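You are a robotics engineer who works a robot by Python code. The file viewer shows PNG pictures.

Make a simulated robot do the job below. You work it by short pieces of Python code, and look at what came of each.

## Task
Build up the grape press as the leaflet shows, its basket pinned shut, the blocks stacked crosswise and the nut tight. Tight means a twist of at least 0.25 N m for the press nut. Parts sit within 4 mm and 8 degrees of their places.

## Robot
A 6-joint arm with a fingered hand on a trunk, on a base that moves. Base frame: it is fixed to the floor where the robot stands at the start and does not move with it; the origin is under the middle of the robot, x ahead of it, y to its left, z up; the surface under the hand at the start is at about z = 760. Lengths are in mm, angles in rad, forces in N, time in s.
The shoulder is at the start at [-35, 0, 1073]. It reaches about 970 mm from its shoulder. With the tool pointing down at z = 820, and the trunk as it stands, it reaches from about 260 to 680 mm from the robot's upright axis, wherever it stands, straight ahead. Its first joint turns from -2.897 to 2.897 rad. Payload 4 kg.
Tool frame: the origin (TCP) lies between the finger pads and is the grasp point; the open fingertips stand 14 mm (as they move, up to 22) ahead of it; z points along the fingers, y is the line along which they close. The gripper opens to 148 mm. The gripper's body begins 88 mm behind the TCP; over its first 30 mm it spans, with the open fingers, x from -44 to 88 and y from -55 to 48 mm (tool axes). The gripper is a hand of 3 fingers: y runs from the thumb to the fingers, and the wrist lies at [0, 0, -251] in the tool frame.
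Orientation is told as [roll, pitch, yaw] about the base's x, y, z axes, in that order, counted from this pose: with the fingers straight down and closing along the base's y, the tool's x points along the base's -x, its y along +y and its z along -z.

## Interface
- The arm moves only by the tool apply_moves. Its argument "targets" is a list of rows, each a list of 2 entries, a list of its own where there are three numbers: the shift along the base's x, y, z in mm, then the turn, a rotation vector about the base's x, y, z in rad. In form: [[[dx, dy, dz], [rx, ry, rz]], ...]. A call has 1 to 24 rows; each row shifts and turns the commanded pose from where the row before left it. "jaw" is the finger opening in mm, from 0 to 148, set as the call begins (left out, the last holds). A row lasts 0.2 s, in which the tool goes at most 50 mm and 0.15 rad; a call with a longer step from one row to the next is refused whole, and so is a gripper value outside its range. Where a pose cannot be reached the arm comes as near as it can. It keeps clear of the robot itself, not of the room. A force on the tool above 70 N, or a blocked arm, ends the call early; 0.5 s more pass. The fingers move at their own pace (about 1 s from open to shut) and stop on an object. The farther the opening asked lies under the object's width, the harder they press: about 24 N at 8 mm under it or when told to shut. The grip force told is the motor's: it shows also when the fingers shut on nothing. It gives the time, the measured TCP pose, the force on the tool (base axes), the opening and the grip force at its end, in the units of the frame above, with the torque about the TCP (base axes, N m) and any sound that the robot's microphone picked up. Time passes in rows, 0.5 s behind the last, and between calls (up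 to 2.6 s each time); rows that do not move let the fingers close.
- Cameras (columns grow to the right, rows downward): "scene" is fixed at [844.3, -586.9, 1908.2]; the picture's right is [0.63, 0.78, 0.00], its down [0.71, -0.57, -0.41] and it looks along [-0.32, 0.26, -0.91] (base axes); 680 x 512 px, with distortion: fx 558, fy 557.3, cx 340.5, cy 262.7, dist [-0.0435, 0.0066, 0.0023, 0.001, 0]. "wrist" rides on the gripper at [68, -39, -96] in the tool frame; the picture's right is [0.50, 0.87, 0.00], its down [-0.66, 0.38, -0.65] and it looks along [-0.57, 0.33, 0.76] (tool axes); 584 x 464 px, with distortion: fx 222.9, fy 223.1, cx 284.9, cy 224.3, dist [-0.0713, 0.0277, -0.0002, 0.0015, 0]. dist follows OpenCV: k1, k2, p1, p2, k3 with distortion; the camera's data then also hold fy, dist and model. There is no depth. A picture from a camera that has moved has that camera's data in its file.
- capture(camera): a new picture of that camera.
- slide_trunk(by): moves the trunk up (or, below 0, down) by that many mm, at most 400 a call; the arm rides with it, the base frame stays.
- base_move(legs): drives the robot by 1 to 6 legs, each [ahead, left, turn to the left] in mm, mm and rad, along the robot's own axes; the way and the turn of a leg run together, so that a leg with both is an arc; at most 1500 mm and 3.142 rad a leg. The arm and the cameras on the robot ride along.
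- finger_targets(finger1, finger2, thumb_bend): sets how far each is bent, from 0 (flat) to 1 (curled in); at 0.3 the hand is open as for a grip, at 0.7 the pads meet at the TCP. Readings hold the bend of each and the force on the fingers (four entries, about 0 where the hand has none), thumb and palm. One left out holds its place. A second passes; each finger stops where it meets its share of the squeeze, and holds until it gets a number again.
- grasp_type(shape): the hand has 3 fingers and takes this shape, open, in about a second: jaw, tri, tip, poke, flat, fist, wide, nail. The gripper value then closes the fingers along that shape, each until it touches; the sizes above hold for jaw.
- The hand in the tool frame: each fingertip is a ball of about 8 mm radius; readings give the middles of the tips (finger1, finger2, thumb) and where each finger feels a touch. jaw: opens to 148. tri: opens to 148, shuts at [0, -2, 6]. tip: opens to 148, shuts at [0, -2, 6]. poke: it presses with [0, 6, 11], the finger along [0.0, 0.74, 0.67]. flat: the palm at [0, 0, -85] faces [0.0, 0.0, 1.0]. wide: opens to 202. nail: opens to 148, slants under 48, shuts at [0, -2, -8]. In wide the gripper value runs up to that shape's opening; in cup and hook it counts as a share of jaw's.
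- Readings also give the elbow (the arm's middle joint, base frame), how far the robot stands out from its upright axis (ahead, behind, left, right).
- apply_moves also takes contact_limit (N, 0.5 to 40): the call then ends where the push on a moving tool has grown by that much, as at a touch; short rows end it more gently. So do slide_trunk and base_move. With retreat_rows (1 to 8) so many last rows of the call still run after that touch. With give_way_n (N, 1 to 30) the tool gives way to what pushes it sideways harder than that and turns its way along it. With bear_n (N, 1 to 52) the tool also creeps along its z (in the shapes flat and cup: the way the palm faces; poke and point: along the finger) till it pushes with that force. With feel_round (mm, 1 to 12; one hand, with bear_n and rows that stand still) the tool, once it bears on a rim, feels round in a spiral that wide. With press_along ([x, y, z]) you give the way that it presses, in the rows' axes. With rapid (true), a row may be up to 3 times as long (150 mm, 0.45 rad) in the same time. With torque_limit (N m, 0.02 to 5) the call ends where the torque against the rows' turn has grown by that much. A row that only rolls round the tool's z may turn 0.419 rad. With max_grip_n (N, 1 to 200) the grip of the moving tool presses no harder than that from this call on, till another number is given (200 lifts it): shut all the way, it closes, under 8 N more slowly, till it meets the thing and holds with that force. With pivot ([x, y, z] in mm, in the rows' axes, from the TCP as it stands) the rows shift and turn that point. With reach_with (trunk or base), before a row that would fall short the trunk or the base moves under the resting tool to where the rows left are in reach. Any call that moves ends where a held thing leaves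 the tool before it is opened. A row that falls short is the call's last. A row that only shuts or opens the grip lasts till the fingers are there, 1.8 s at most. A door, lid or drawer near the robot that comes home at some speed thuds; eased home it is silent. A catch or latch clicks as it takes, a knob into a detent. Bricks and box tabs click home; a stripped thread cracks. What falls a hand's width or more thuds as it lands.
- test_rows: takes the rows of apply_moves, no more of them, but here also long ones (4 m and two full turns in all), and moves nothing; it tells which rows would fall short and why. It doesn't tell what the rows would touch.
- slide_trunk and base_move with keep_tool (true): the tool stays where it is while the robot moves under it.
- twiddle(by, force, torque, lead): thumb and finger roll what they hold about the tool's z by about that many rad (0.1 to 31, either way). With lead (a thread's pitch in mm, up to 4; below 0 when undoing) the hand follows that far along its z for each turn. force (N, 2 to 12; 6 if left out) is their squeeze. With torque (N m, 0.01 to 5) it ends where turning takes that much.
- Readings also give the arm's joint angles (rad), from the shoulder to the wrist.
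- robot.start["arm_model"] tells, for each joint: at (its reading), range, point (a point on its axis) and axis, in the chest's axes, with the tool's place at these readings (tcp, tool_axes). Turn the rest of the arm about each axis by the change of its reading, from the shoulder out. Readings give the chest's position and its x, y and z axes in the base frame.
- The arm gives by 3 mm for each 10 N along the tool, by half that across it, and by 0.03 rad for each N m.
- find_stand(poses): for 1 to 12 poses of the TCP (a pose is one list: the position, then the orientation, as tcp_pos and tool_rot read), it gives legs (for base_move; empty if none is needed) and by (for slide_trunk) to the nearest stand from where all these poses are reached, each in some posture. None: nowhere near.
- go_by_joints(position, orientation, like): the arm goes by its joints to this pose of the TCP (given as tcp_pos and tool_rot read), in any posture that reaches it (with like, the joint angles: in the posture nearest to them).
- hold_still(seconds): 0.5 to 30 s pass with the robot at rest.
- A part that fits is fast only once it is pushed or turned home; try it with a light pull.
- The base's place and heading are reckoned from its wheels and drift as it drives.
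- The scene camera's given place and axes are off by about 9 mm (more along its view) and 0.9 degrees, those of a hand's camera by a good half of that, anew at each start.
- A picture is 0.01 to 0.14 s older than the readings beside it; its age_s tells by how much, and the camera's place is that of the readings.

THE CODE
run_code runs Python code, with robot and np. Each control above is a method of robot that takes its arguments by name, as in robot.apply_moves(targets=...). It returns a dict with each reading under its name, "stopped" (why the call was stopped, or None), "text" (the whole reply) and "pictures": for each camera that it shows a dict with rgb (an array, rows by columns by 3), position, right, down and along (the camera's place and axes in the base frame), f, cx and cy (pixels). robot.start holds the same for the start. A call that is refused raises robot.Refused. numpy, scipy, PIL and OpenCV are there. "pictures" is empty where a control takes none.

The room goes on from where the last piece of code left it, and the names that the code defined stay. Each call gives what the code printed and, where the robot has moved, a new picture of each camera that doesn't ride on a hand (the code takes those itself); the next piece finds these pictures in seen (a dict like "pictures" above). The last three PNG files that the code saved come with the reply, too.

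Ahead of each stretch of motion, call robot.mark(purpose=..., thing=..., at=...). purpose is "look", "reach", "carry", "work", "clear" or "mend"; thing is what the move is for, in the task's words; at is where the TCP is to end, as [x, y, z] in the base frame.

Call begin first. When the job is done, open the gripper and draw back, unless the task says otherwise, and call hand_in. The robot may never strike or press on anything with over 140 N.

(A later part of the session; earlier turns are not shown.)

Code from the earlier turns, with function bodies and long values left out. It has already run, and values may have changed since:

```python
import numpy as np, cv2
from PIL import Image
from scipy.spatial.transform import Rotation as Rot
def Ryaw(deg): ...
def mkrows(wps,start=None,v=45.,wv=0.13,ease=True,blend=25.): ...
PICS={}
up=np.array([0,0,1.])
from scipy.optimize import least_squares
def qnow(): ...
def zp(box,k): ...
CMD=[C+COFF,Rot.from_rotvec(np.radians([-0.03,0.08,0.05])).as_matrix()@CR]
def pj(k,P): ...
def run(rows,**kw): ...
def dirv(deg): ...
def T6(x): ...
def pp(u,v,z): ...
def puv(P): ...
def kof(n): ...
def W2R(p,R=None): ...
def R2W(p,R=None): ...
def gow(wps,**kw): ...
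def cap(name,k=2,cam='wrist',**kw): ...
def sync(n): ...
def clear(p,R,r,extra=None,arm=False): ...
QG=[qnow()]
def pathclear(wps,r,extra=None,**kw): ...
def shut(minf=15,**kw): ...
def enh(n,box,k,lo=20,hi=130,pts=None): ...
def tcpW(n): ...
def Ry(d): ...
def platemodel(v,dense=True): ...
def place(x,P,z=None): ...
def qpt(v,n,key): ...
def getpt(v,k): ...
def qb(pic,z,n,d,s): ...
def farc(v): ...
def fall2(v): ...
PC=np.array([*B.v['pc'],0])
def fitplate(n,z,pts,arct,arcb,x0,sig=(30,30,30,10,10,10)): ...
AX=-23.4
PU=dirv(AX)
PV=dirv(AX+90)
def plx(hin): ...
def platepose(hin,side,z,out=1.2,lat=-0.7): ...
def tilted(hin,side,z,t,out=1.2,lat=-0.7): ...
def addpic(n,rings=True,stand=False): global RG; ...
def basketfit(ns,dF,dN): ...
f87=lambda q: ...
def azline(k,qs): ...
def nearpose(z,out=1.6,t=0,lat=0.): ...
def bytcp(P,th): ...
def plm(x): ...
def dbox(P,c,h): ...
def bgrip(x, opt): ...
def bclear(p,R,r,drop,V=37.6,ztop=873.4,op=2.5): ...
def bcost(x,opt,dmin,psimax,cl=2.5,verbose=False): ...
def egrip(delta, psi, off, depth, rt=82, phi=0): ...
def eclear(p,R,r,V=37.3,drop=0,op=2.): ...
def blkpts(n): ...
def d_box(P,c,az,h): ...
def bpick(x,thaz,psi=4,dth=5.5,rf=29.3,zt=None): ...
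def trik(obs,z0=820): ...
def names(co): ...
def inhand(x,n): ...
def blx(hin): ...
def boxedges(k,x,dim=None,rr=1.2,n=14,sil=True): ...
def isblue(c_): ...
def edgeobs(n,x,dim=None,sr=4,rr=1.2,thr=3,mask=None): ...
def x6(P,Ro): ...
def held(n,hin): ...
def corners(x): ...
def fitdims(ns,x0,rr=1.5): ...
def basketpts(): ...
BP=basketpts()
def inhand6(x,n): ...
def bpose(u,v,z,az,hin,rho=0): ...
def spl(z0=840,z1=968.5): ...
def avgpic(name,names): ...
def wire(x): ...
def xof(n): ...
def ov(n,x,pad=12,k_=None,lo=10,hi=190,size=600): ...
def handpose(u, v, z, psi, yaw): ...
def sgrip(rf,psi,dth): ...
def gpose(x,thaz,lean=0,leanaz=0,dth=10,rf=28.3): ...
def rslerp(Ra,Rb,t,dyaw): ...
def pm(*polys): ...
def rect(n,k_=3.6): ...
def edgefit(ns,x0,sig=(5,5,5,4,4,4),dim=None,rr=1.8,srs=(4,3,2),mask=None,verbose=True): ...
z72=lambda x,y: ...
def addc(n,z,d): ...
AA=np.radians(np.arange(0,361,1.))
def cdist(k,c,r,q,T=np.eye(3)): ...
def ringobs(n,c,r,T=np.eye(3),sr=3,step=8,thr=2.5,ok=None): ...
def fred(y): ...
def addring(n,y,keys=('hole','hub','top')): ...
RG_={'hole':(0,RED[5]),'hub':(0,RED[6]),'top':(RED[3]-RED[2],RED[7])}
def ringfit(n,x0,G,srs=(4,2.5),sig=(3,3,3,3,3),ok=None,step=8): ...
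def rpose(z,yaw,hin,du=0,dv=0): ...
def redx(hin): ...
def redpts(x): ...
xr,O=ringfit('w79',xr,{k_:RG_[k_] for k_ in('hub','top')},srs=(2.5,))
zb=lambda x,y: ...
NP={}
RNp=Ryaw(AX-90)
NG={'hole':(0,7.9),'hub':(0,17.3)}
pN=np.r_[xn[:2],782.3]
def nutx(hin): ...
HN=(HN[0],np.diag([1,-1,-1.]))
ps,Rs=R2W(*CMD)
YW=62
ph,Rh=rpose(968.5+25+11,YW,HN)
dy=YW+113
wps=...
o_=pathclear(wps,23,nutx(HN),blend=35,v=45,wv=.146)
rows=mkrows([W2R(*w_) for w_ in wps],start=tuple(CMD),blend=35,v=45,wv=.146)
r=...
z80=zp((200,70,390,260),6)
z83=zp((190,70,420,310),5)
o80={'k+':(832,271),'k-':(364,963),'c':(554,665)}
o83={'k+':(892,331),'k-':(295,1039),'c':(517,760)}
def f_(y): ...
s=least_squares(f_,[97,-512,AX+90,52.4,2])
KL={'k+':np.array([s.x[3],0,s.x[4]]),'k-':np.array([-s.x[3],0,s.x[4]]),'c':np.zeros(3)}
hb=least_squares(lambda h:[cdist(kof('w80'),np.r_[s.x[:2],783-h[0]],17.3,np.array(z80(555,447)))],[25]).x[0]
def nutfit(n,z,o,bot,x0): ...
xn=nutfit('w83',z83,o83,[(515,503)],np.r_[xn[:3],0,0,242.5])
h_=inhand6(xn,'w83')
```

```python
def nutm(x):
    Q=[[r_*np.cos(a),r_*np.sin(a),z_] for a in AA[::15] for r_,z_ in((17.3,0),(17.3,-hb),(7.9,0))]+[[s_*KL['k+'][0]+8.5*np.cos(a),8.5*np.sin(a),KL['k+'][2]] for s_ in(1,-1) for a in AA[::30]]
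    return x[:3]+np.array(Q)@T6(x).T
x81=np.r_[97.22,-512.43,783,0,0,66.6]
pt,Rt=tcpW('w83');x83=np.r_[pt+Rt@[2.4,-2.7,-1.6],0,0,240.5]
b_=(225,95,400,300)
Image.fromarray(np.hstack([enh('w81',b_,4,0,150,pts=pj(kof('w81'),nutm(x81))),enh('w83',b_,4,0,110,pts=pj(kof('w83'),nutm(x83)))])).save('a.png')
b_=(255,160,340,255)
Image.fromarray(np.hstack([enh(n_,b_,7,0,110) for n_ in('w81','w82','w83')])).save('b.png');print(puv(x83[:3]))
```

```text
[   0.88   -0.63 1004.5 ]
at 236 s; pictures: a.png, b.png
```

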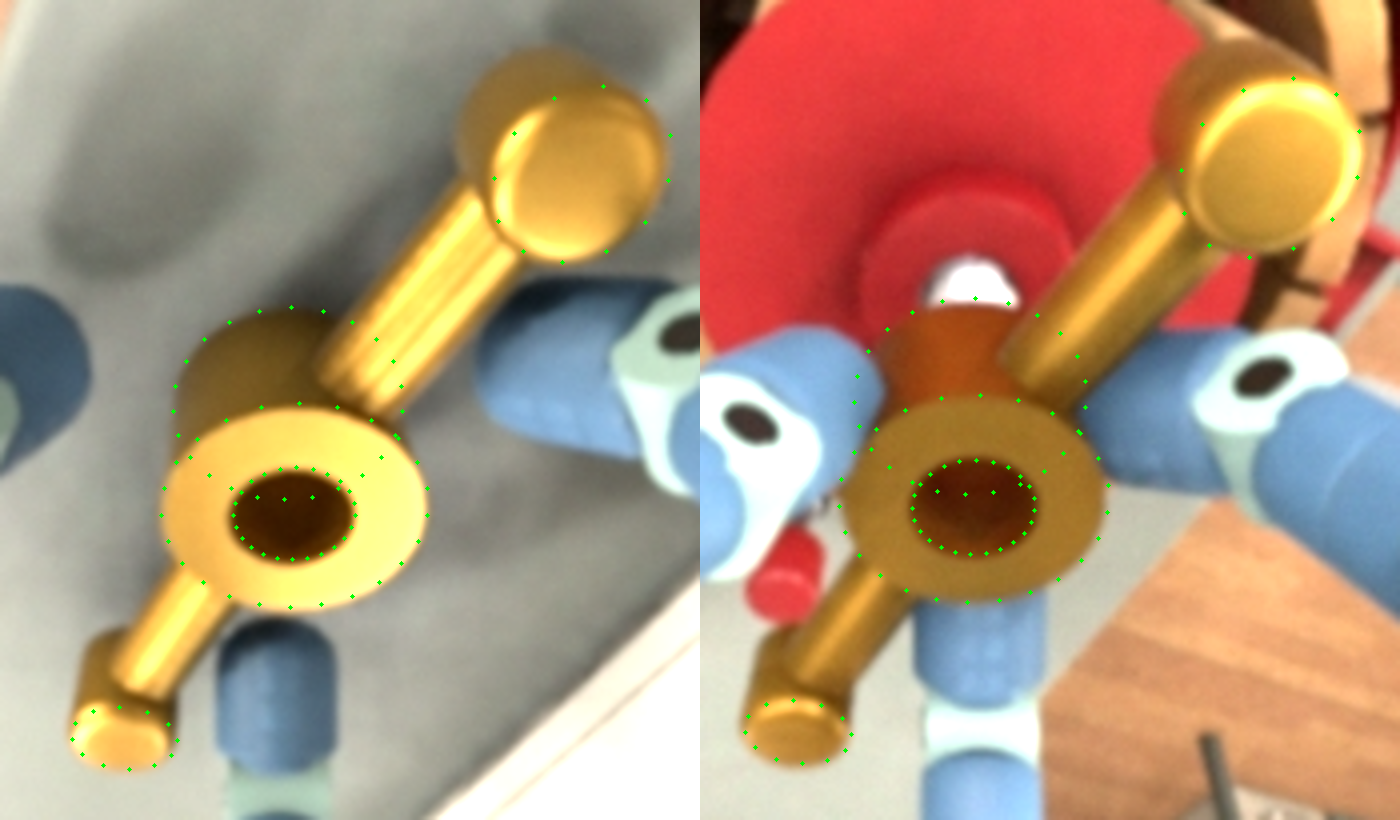

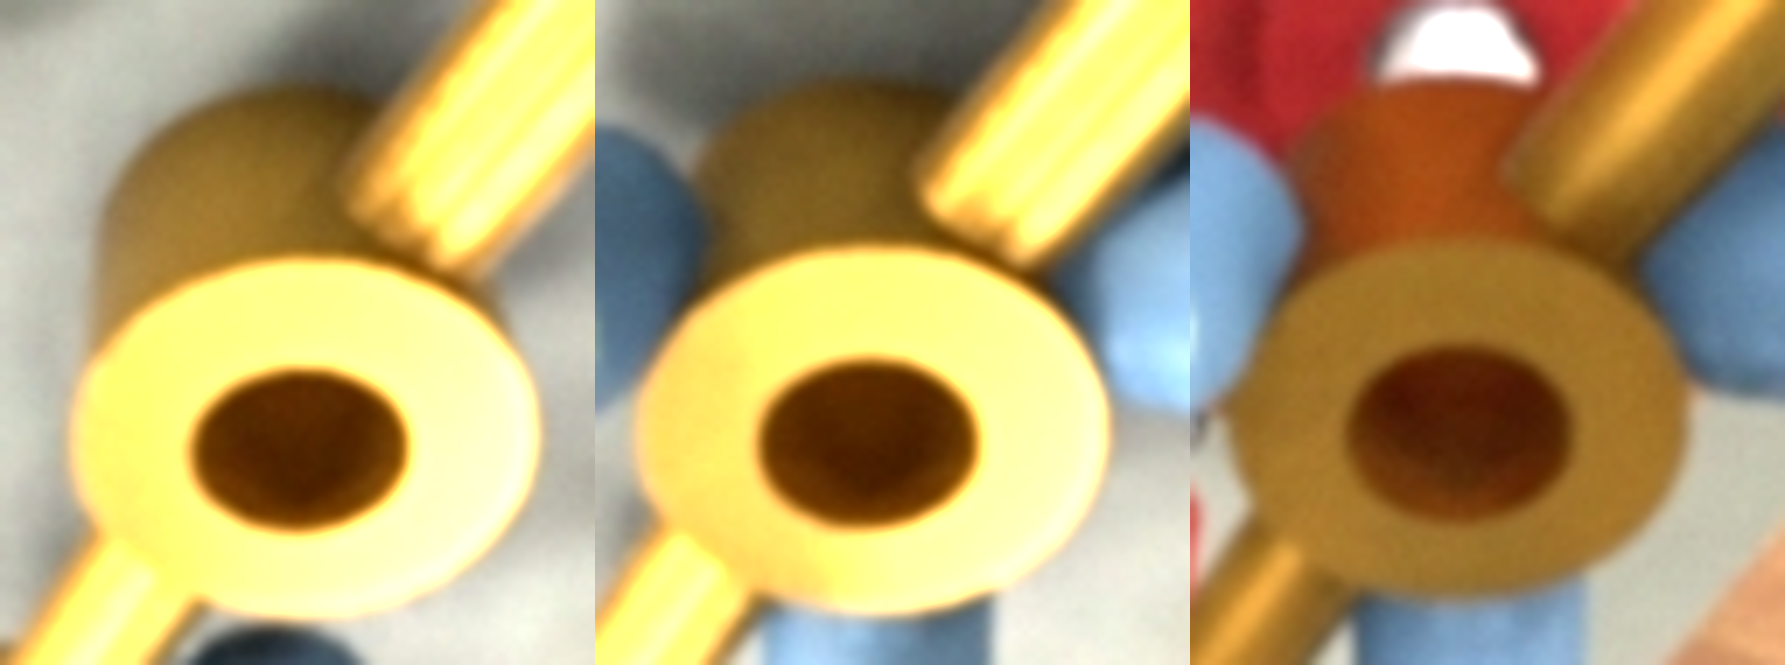

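```python
d_=(-0.3*PU+0.7*PV)
rows=[[(d_+[0,0,-4.5]).tolist(),[0,0,0]],[[0,0,-4.5],[0,0,0]]]+[[[0,0,-2.5],[0,0,0]]]*13
r=run(rows,contact_limit=5.,give_way_n=2.)
cap('w84');cap('s84',3,'scene',save=False)
pt,Rt=tcpW('w84');print(puv(pt),'nut top',puv(pt+Rt@[2.4,-2.7,-1.6]))
```

```text
t 238.4 stop stopped in row 8: the force on the tool changed by as much as was asked; the commanded pose now lies on the row's line, as far along as the tool got pos [385.9, -198.9, 986.5] rpy° [-0.2 -0.1 62.5] F [1.0, 0.5, -1.3] M [-0.05, -0.02, 0.01] gap 29.4 ff 22.1
   q [0.23, 0.119, 0.0, 1.957, 0.051, 0.897, -2.908] tips [[18.0, 11.9, 5.2], [-15.2, 10.1, 5.4], [0.0, -23.4, 6.2]] fF [19.5, 18.4, 0.0, 0.0, 21.4, 0.1] base [-9.3, -111.7, 0.012]
    ['touch: [[15.3, 8.7, 4.6], [-12.0, 7.4, 4.8], [1.0, -18.0, 5.4]]', "joints allow a turn about the tool's z of: [5.934, 0.0]", "stopped in row 8: the force on the tool changed by as much as was asked; the commanded pose now lies on the row's line, as far along as the tool got"]
   est [ 385.22 -198.35  985.81] est-cmd [0. 0. 0.] [0.0, 0.0, 0.0]
w84 fused [ 385.48 -198.25  985.73] [-0.21, -0.04, 62.51] -cmd [ 0.36  0.14 -0.12]
[ -2.45   2.91 985.61] nut top [  0.04   0.3  987.22]
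at 238 s; pictures: scene, w84.png
```

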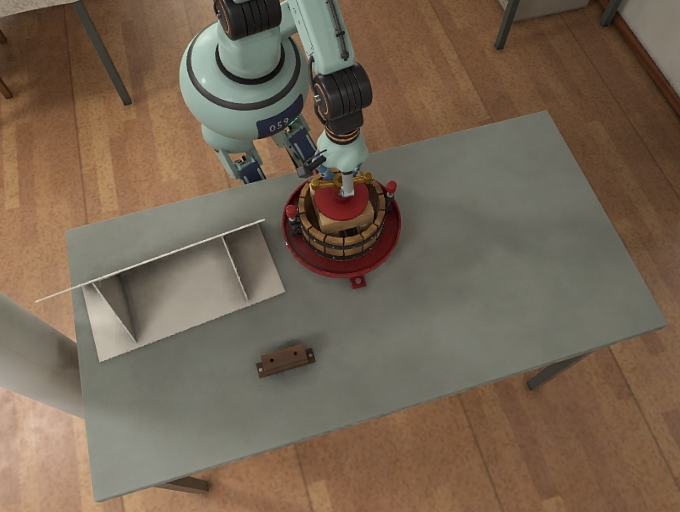

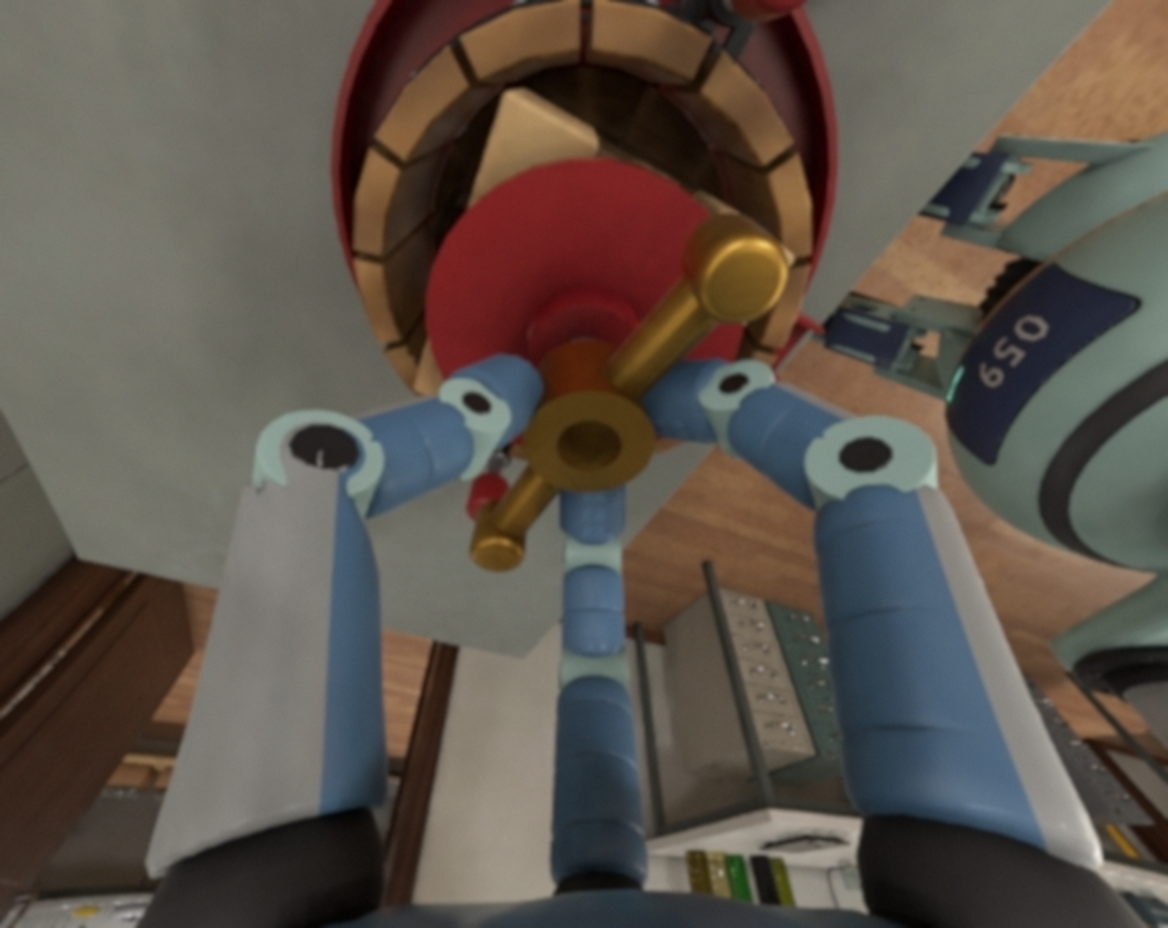

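```python
def nutaxis(n,ztop):
    pt,Rt=tcpW(n);x,O=ringfit(n,np.r_[pt[:2]+(Rt@[2.4,-2.2,0])[:2],ztop,0,0],NG,srs=(4,3,2),sig=(3,3,.3,1,1));return x
xn=nutaxis('w84',987.2);pt,Rt=tcpW('w84');pv=xn[:3]-pt;print(pv,Rt.T@pv)
robot.mark(purpose='work',thing='press nut',at=(CMD[0]-up*4).tolist())
def rolls(tot,step=.4,ramp=True):
    n=int(np.ceil(abs(tot)/step+(1. if ramp else 0)));w_=np.ones(n)
    if ramp and n>2: w_[0]=.5;w_[-1]=.5
    return [[[0,0,0],[0,0,-float(a)]] for a in w_/w_.sum()*tot]
try:
    r=run(rolls(np.radians(110),.3),bear_n=3,torque_limit=.15,pivot=[float(pv[0]),float(pv[1]),0.])
except robot.Refused as e: print('refused',e)
cap('w85');print(puv(tcpW('w85')[0]))
```

```text
w84 n 74 uvz [ -0.67   0.75 987.18] tilt [-0.37 -0.44] med 0.99
[ 0.78 -2.7   1.57] [ 2.02 -1.96 -1.56]
t 240.5 stop None pos [389.7, -203.6, 984.9] rpy° [ -0.1  -0.2 -47.8] F [0.4, -2.3, -0.4] M [-0.07, 0.07, 0.04] gap 29.4 ff 22.0
   q [0.236, 0.133, 0.0, 1.939, 0.047, 0.904, -0.986] tips [[18.0, 11.9, 5.2], [-15.2, 10.1, 5.4], [0.0, -23.4, 6.2]] fF [19.4, 18.3, 0.0, 0.0, 22.3, 0.0] base [-9.3, -111.7, 0.012]
    ['touch: [[15.4, 9.1, 4.4], [-10.4, 7.8, 4.1], [1.8, -18.0, 5.1]]', "joints allow a turn about the tool's z of: [4.014, -1.92]"]
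   est [ 389.09 -203.05  984.6 ] est-cmd [0. 0. 0.] [0.0, 0.0, 0.0]
w85 fused [ 389.08 -202.82  984.56] [-0.05, -0.09, -47.75] -cmd [-0.02  0.34 -0.06]
[  2.65   0.12 984.45]
at 240 s; pictures: scene, w85.png
```

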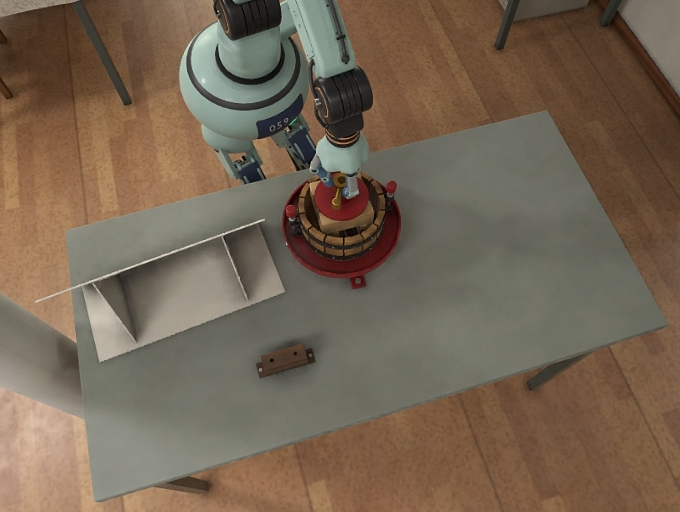

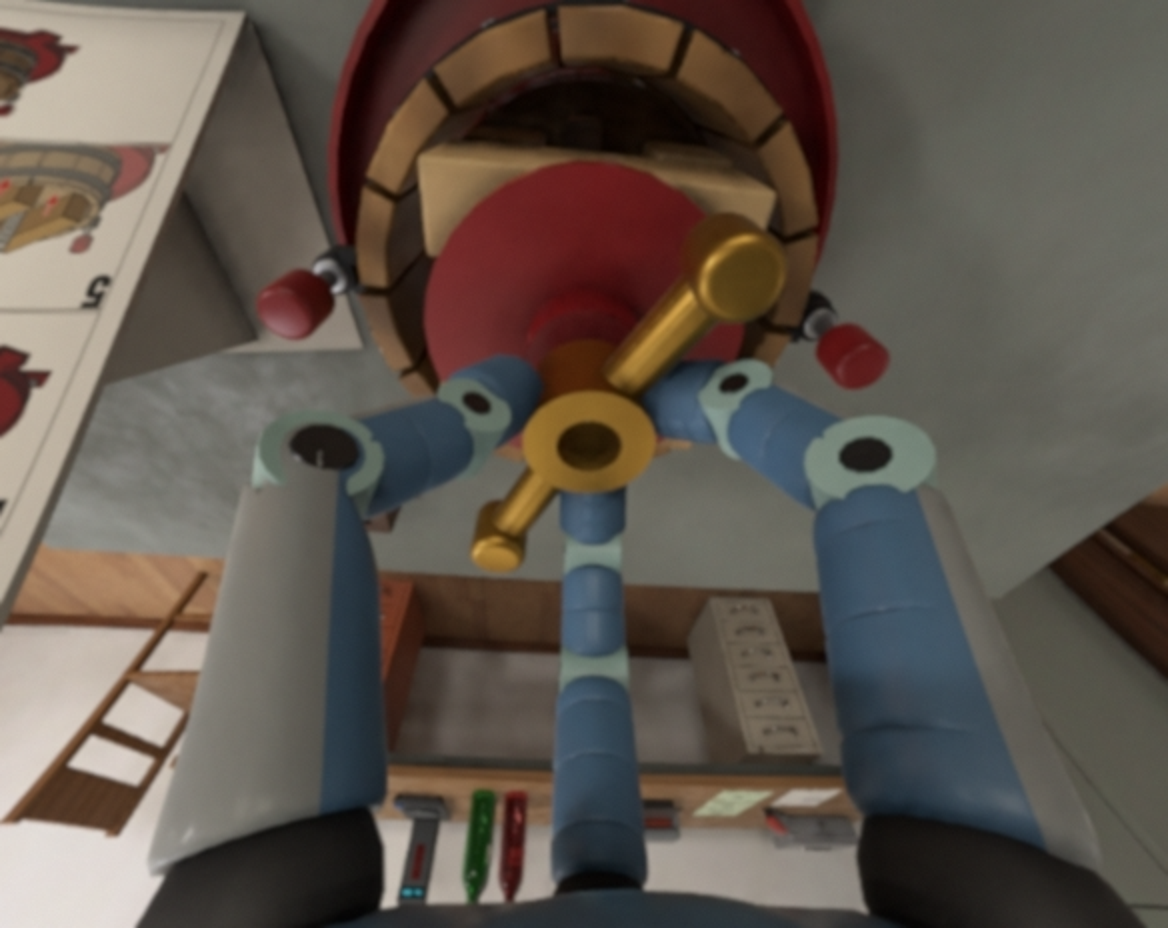

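```python
pt,Rt=tcpW('w85');pv=Rt@np.array([2.0,-2.0,0])
r=run(rolls(3.88,.4),bear_n=3,torque_limit=.2,pivot=[float(pv[0]),float(pv[1]),0.])
cap('w86');cap('s86',3,'scene',save=False);pt,Rt=tcpW('w86');print(puv(pt))
xn=nutaxis('w86',pt[2]+1.56)
```

```text
t 243.3 stop None pos [384.2, -198.9, 983.4] rpy° [-0.4 -0.2 90. ] F [0.4, -0.4, -3.1] M [-0.03, 0.02, 0.01] gap 29.4 ff 22.4
   q [0.236, 0.119, 0.0, 1.967, 0.058, 0.885, 2.885] tips [[18.1, 12.7, 4.9], [-15.2, 10.1, 5.4], [0.0, -23.4, 6.2]] fF [19.7, 17.8, 0.0, 0.0, 21.5, 0.0] base [-9.3, -111.7, 0.012]
    ['touch: [[14.9, 9.6, 4.7], [-11.5, 7.6, 5.3], [1.0, -17.9, 5.2]]', "joints allow a turn about the tool's z of: [0.0, -5.76]"]
   est [ 383.59 -198.89  982.83] est-cmd [0. 0. 0.] [0.0, 0.0, 0.0]
w86 fused [ 383.86 -198.78  982.44] [-0.4, -0.14, 90.05] -cmd [ 0.38  0.17 -0.55]
[ -3.74   1.79 982.33]
w86 n 74 uvz [ -1.12   0.59 983.95] tilt [ 0.48 -0.29] med 0.97
at 243 s; pictures: scene, w86.png
```

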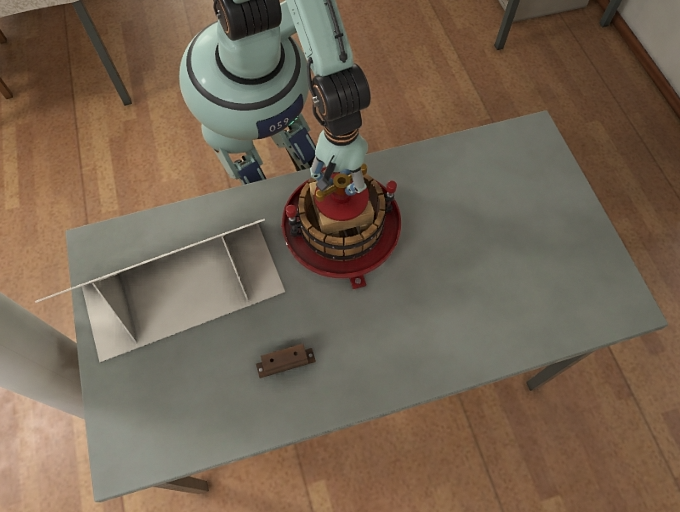

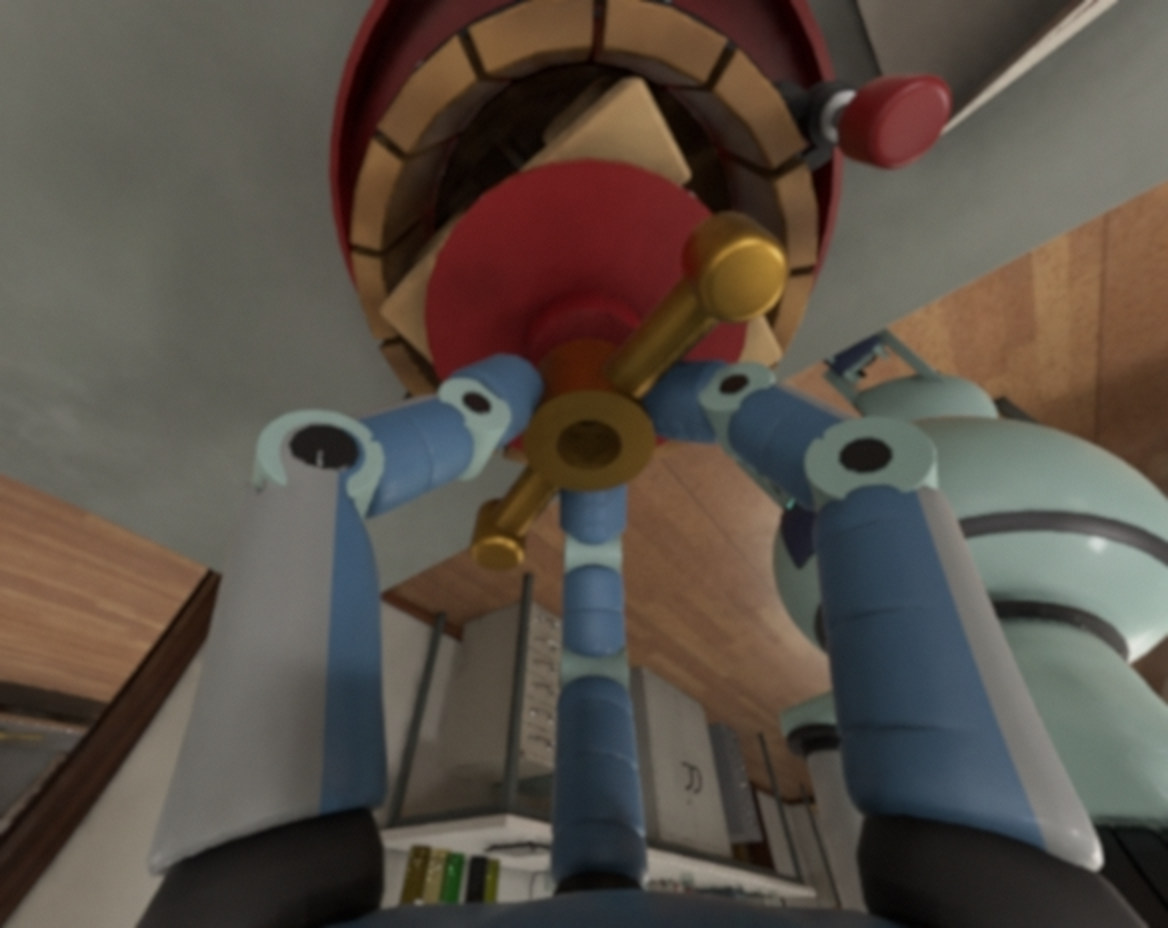

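```python
sync('w86');ps,Rs=R2W(*CMD);Rc=Ryaw(90);PHI=240;PITCH=4.0
def crank(rho,th,z): return PC*[1,1,0]+rho*dirv(th)-82*dirv(PHI)+up*z
def zc_(th): return 979.6-PITCH*max(0,(PHI-127-th))/360
seq=[(70,238),(52,230),(39,212)]+[(37.5,th) for th in np.arange(180,PHI-1080-1,-30)]+[(50,PHI-1080),(70,PHI-1080),(82,PHI-1080)]
CP=[crank(rho,th,zc_(th)) for rho,th in seq];print(len(CP),seq[22])
QG[0]=qnow();cs=[clear(p_,Rc,82,arm=True) for p_ in CP];print({k_:round(min(c_[k_] for c_ in cs),2) for k_ in cs[0]})
def prow(P_,Ra=None):
    rows=[];p_=CMD[0].copy()
    for i,q_ in enumerate(P_):
        q_,R_=W2R(q_,Rc);rows.append([(q_-p_).tolist(),Rot.from_matrix(R_@CMD[1].T).as_rotvec().tolist() if i==0 and Ra else [0,0,0]]);p_=q_
    return rows
rows=[[[0,0,0],[0,0,0]]]+prow(CP[:23],True);print(np.round(rows[1],3),max(np.linalg.norm(r_[0]) for r_ in rows));print(robot.test_rows(targets=rows)['text'])
# other two fingers against the nut's sweep
for az in(0,120): print(az,min(np.linalg.norm((p_+82*dirv(az)-PC)[:2]) for p_ in CP))
```

```text
41 (37.5, np.int64(-390))
{'leaf': 84.45, 'spindle': 20.22, 'wall': 56.11, 'pins': 33.13, 'pillar': 584.05, 'rack': 287.48, 'l1': 78.87, 'l2': 33.68, 'red': 16.47, 'arm': 209.02, 'q4': 1.71, 'q7': -0.18}
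[[ 6.56  8.57 -2.74]
 [-0.    0.01  0.01]] 21.13549901806092
would fall short: row 5, 6, 8 (row 5: joint 6 at its end (1 is at the shoulder); short by 12.0 mm and 0.017 rad; no clear posture reaches the last pose from here; it does with the base 100.0 mm ahead and 0.0 to the left; it does with the tool turned by [0.0, -0.262, 0.0] rad about the base axes; with reach_with the robot looks for a place from which the rows are in reach)
fingertips at the last pose, as now bent (base frame): [[448.0, -168.0, 969.0], [451.0, -135.0, 969.0], [484.0, -149.0, 968.0]]
0 82.0
120 82.00000000000001
at 243 s; pictures: scene
```

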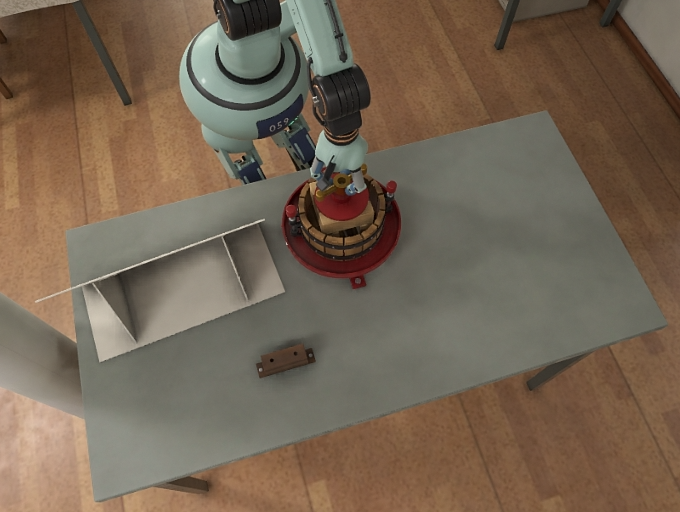

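```python
d_=W2R(np.r_[PC[:2],980.5])[0]-CMD[0] if not isinstance(W2R(np.r_[PC[:2],980.5]),np.ndarray) else W2R(np.r_[PC[:2],980.5])-CMD[0]
print(d_)
rows=[[[0,0,0],[0,0,0]],[d_.tolist(),[0,0,.1]]]+rolls(-(np.radians(300)-.1),.41)
print(len(rows));print(robot.test_rows(targets=rows)['text'])
r=run(rows,jaw=148,max_grip_n=200)
cap('w87');cap('s87',3,'scene',save=False);pt,Rt=tcpW('w87');print(puv(pt))
xn=np.r_[PC[:2],984,0,0,88]
Image.fromarray(enh('w87',(170,90,420,330),5,10,190,pts=pj(kof('w87'),nutm(xn)))).save('a.png')
```

```text
[ 2.73 -3.11 -1.83]
16
every row is in reach
fingertips at the last pose, as now bent (base frame): [[366.0, -200.0, 975.0], [396.0, -186.0, 975.0], [399.0, -222.0, 974.0]]
t 248.3 stop None pos [387.6, -202.4, 980.3] rpy° [-0.3  0.  30.5] F [0.0, 0.2, 0.1] M [0.01, -0.01, -0.04] gap 146.9 ff 0.0
   q [0.237, 0.133, 0.0, 1.955, 0.047, 0.885, -2.353] tips [[70.5, 41.4, 5.8], [-70.5, 41.7, 5.9], [0.6, -81.5, 6.3]] fF [0.1, 0.1, 0.0, 0.0, 0.1, 0.0] base [-9.3, -111.7, 0.012]
    ["joints allow a turn about the tool's z of: [5.236, -0.524]"]
   est [ 386.88 -202.37  979.98] est-cmd [ 0.29 -0.49 -0.64] [0.03, 0.15, 0.42]
w87 fused [ 387.37 -202.27  980.26] [-0.26, -0.01, 30.44] -cmd [ 1.11 -0.54 -0.51]
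[  0.87  -0.04 980.14]
at 248 s; pictures: scene, w87.png, a.png
```

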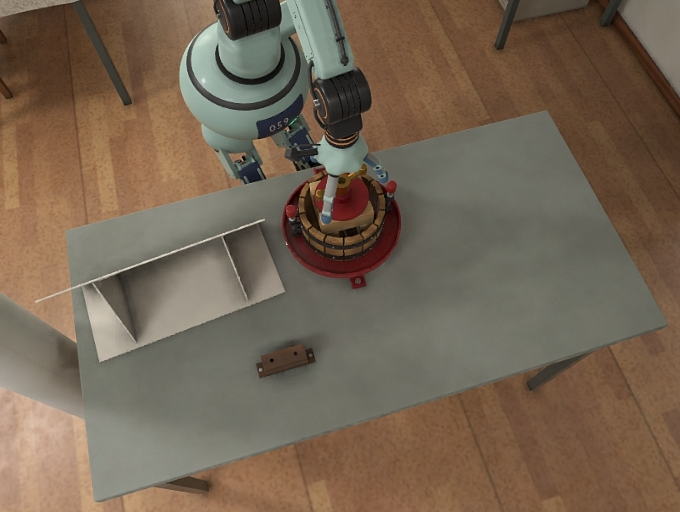

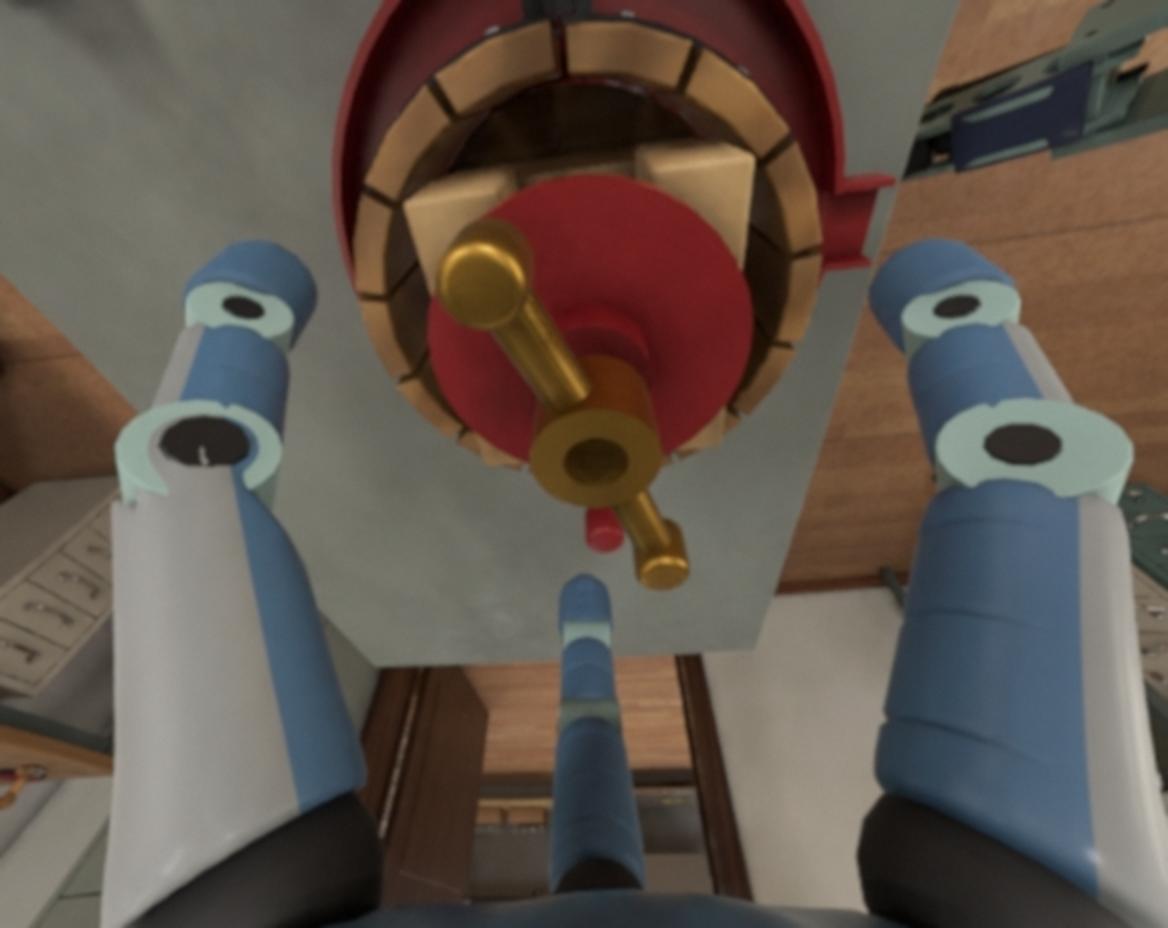

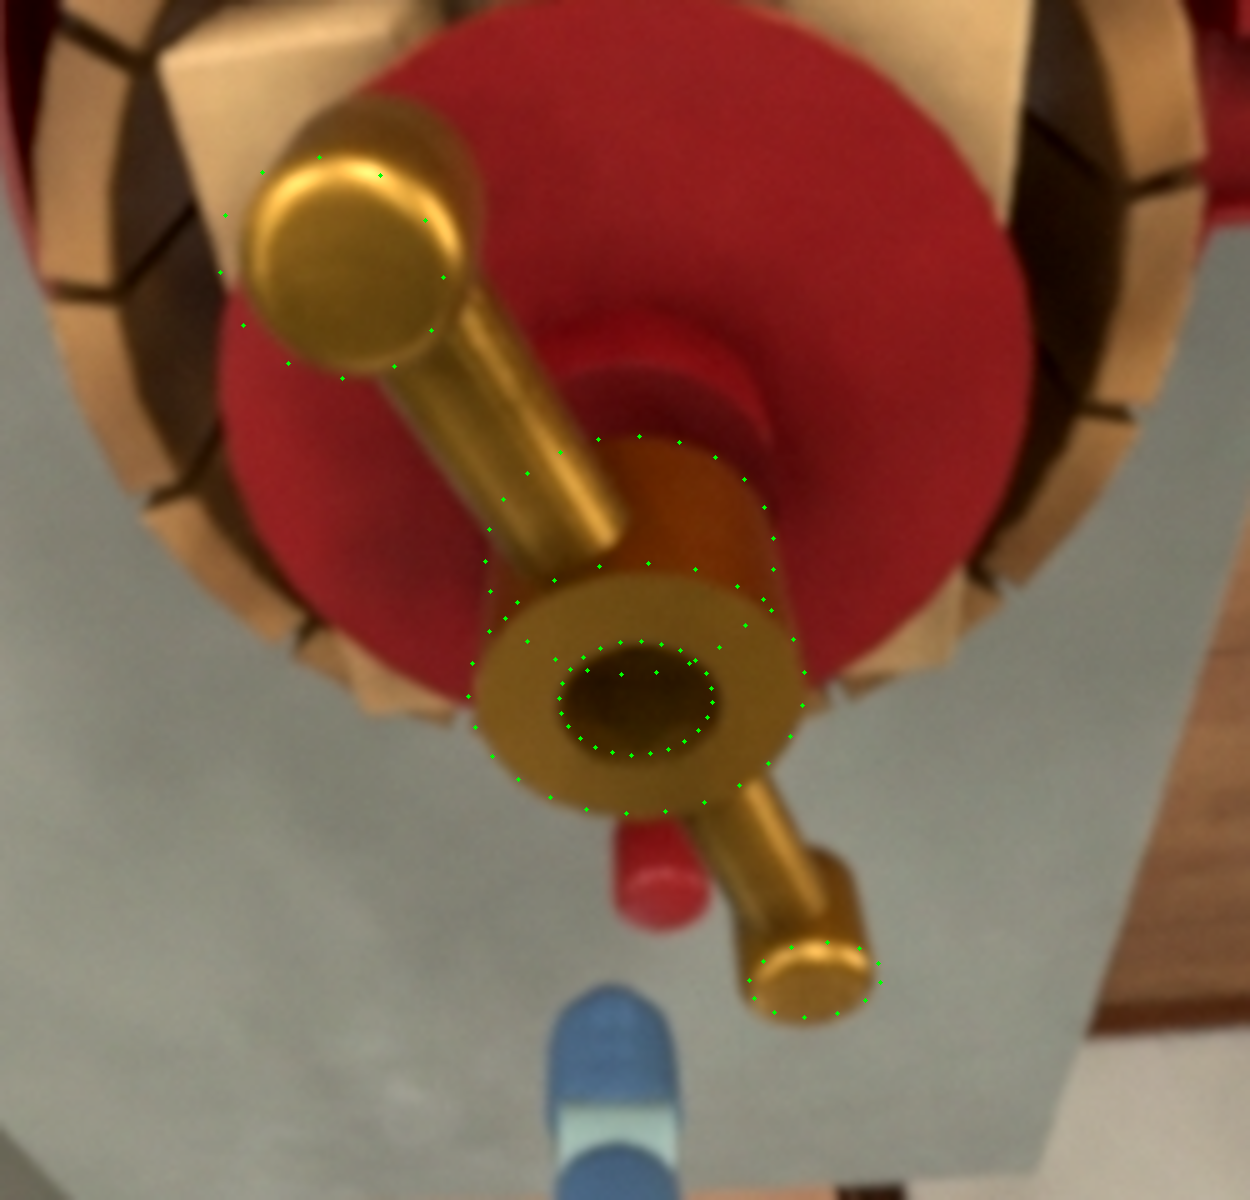

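```python
def nutz(n,z0):
    xr2,O=ringfit(n,np.r_[xr[:3],0,0],{'top':RG_['top']},srs=(3,2),sig=(3,3,.05,.05,.05),step=6)
    x,O=ringfit(n,np.r_[xr2[:2],z0,0,0],NG,srs=(5,3,2),sig=(.1,.1,5,.05,.05));return x[2]
Z0=nutz('w87',985)
Rc=Ryaw(30);PHI=180
def zc_(th): return 980.3-PITCH*max(0,(PHI-70-th))/360
seq=[(70,178),(52,170),(39,152)]+[(37.5,th) for th in np.arange(PHI-60,PHI-1080-1,-30)]+[(50,PHI-1080),(70,PHI-1080),(82,PHI-1080)]
CP=[crank(rho,th,zc_(th)) for rho,th in seq];print(len(CP),seq[23])
sync('w87');QG[0]=qnow();cs=[clear(p_,Rc,82,arm=True) for p_ in CP];o_={k_:round(min(c_[k_] for c_ in cs),2) for k_ in cs[0]};print(o_)
rows=prow(CP[:24],True);t_=robot.test_rows(targets=rows)['text'];print(t_)
if t_.startswith('every row') and o_['leaf']>25:
    robot.mark(purpose='work',thing='press nut',at=W2R(CP[-1],Rc)[0].tolist())
    r=run(rows)
    cap('w88');cap('s88',3,'scene',save=False);pt,Rt=tcpW('w88');print(puv(pt),puv(CP[23]))
    Image.fromarray(enh('s88',(290,140,400,250),8,10,190)).save('b.png')
```

```text
w87 n 43 uvz [  0.27  -0.13 946.05] tilt [ 0. -0.] med 0.4
w87 n 89 uvz [ -0.07  -0.   985.16] tilt [-0.01  0.  ] med 1.07
41 (37.5, np.int64(-480))
{'leaf': 71.92, 'spindle': 20.23, 'wall': 56.18, 'pins': 34.23, 'pillar': 562.82, 'rack': 198.63, 'l1': 78.94, 'l2': 33.08, 'red': 16.52, 'arm': 198.82, 'q4': 1.5, 'q7': 0.61}
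every row is in reach
fingertips at the last pose, as now bent (base frame): [[368.0, -234.0, 968.0], [491.0, -163.0, 968.0], [492.0, -305.0, 968.0]]
t 253.5 stop None pos [450.7, -236.5, 972.6] rpy° [ 0.  -0.2 30.1] F [0.5, -0.1, -1.7] M [0.01, -0.06, 0.0] gap 147.2 ff 0.3
   q [0.278, 0.3, 0.0, 1.716, 0.061, 0.96, -2.393] tips [[72.0, 39.4, 6.5], [-70.5, 41.7, 5.9], [0.6, -81.5, 6.3]] fF [1.2, 0.0, 0.0, 0.1, 0.0, 0.0] base [-9.3, -111.7, 0.012]
    ['touch: [[74.2, 46.4, 4.5], -, -]', "joints allow a turn about the tool's z of: [5.411, -0.524]"]
   est [ 449.54 -235.81  972.69] est-cmd [-0.52 -1.88 -1.08] [0.15, -0.31, -0.27]
w88 fused [ 450.06 -234.92  973.21] [0.01, -0.22, 30.14] -cmd [ 0.01 -1.43 -0.8 ]
[ 71.34  -5.6  973.18] [ 70.95  -4.69 973.74]
at 253 s; pictures: scene, w88.png, b.png
```

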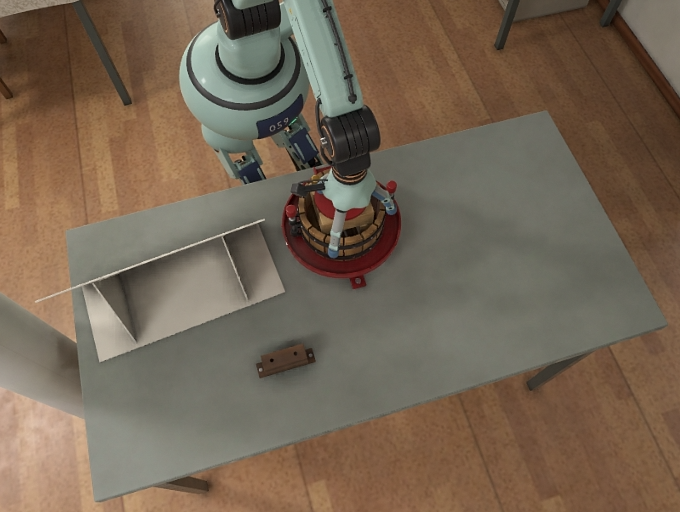

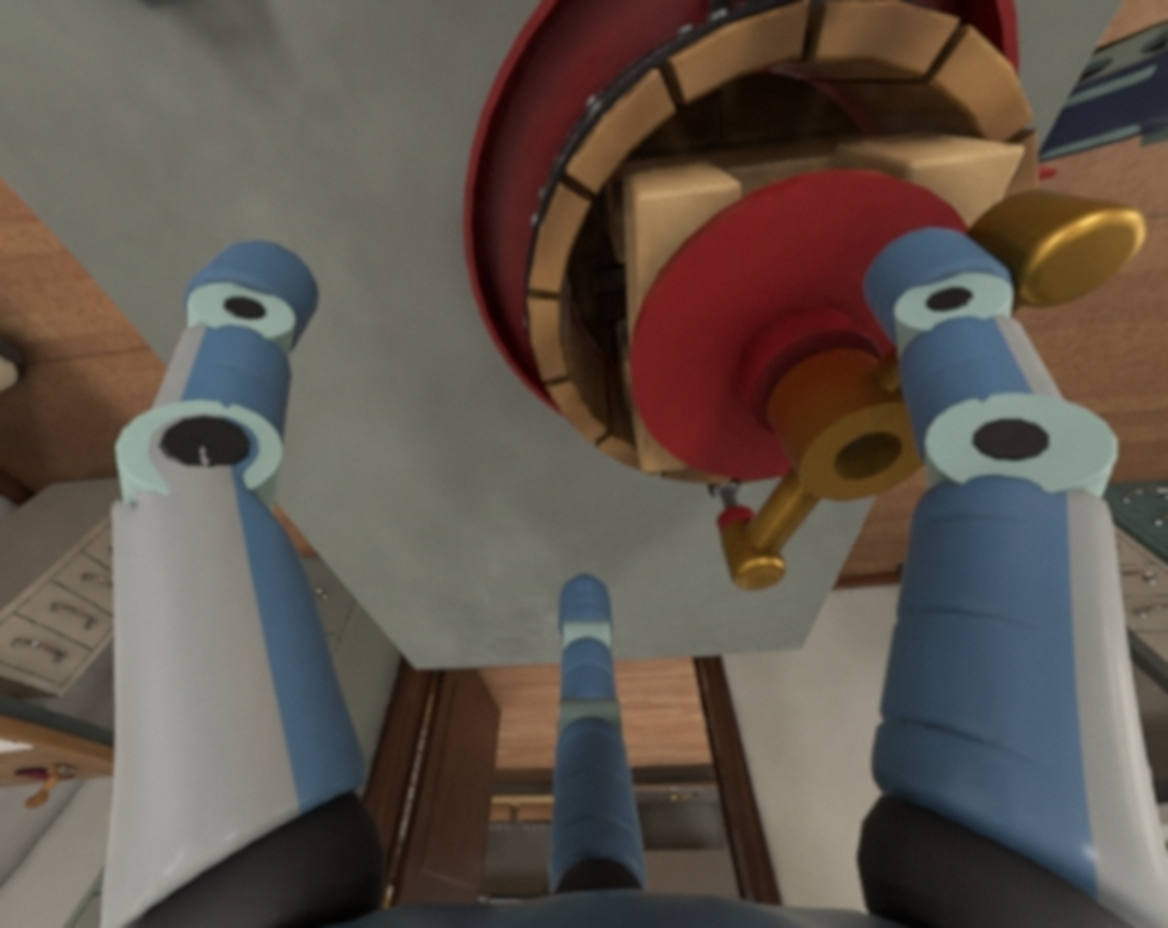

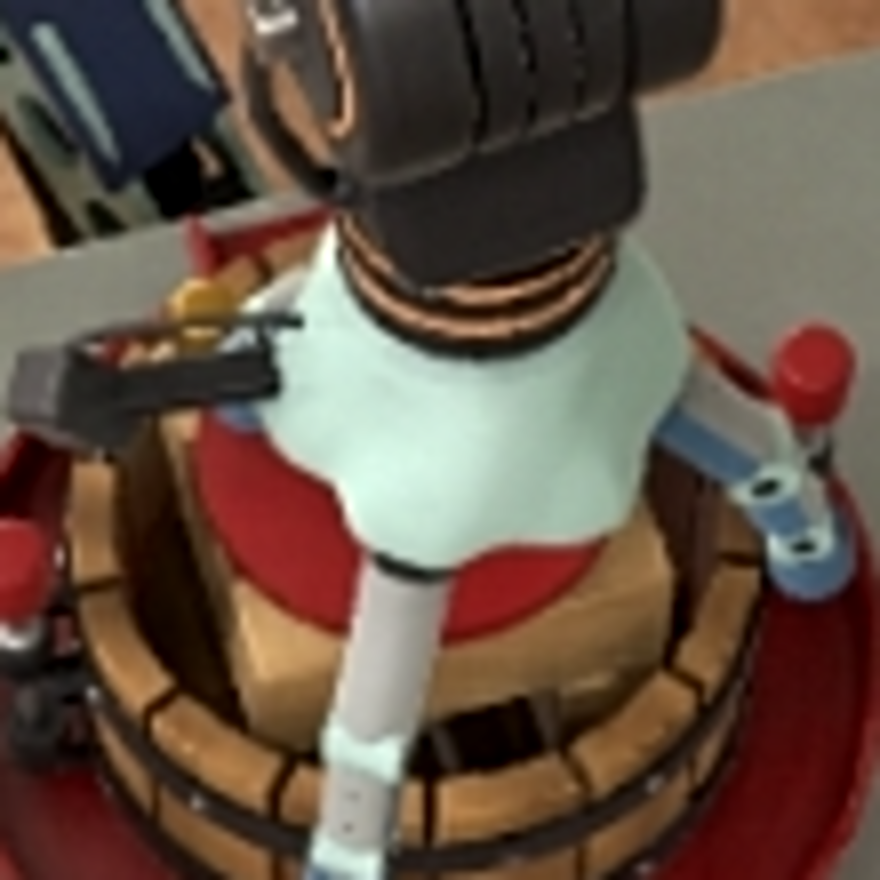

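```python
import inspect
print(nutz('w88',978.6))
print(seq)
print(np.round([puv(p) for p in CP[22:]],1))
```

```text
w88 n 29 uvz [  1.74  -0.91 946.07] tilt [0.02 0.  ] med 0.87
w88 n 76 uvz [  1.56  -0.97 979.81] tilt [-0.03 -0.  ] med 0.56
979.808029211401
[(70, 178), (52, 170), (39, 152), (37.5, np.int64(120)), (37.5, np.int64(90)), (37.5, np.int64(60)), (37.5, np.int64(30)), (37.5, np.int64(0)), (37.5, np.int64(-30)), (37.5, np.int64(-60)), (37.5, np.int64(-90)), (37.5, np.int64(-120)), (37.5, np.int64(-150)), (37.5, np.int64(-180)), (37.5, np.int64(-210)), (37.5, np.int64(-240)), (37.5, np.int64(-270)), (37.5, np.int64(-300)), (37.5, np.int64(-330)), (37.5, np.int64(-360)), (37.5, np.int64(-390)), (37.5, np.int64(-420)), (37.5, np.int64(-450)), (37.5, np.int64(-480)), (37.5, np.int64(-510)), (37.5, np.int64(-540)), (37.5, np.int64(-570)), (37.5, np.int64(-600)), (37.5, np.int64(-630)), (37.5, np.int64(-660)), (37.5, np.int64(-690)), (37.5, np.int64(-720)), (37.5, np.int64(-750)), (37.5, np.int64(-780)), (37.5, np.int64(-810)), (37.5, np.int64(-840)), (37.5, np.int64(-870)), (37.5, np.int64(-900)), (50, -900), (70, -900), (82, -900)]
[[ 90.1  -1.8 974.1]
 [ 70.9  -4.7 973.7]
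 [ 52.9   2.5 973.4]
 [ 40.8  17.7 973.1]
 [ 38.   36.9 972.7]
 [ 45.2  54.9 972.4]
 [ 60.4  67.  972.1]
 [ 79.6  69.8 971.7]
 [ 97.6  62.7 971.4]
 [109.7  47.5 971.1]
 [112.5  28.3 970.7]
 [105.4  10.2 970.4]
 [ 90.1  -1.8 970.1]
 [ 70.9  -4.7 969.7]
 [ 52.9   2.5 969.4]
 [ 40.8  17.7 969.1]
 [ 29.4  12.7 969.1]
 [ 11.    4.8 969.1]
 [  0.   -0.  969.1]]
at 253 s; pictures: none, as the robot has not moved
```

```python
print(NG,RG_)
print(nutz('w87',985))
print(nutz('w88',980))
try: print(nutaxis('w88',979.8))
except Exception as e: print(e)
c=cap('w89',2)
print(nutz('w89',980))
```

```text
{'hole': (0, 7.9), 'hub': (0, 17.3)} {'hole': (0, np.float64(8.81860825662655)), 'hub': (0, np.float64(20.015484173201752)), 'top': (np.float64(-16.253177436630722), np.float64(56.34161725757905))}
w87 n 43 uvz [  0.27  -0.13 946.05] tilt [ 0. -0.] med 0.4
w87 n 89 uvz [ -0.07  -0.   985.16] tilt [-0.01  0.  ] med 1.07
985.1563980419512
w88 n 29 uvz [  1.74  -0.91 946.07] tilt [0.02 0.  ] med 0.87
w88 n 76 uvz [  1.56  -0.97 979.81] tilt [-0.03 -0.  ] med 0.56
979.8086303545253
w88 n 16 uvz [ 72.24  -8.22 979.73] tilt [-0.84 -0.57] med 1.11
[ 449.73 -237.33  979.73   -0.84   -0.57    0.  ]
w89 fused [ 450.06 -234.92  973.21] [0.01, -0.22, 30.14] -cmd [ 0.01 -1.43 -0.8 ]
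w89 n 30 uvz [  1.8   -0.97 946.06] tilt [ 0.01 -0.  ] med 0.95
w89 n 76 uvz [  1.61  -1.03 979.87] tilt [-0.03 -0.  ] med 0.58
979.8707269955102
at 253 s; pictures: w89.png
```

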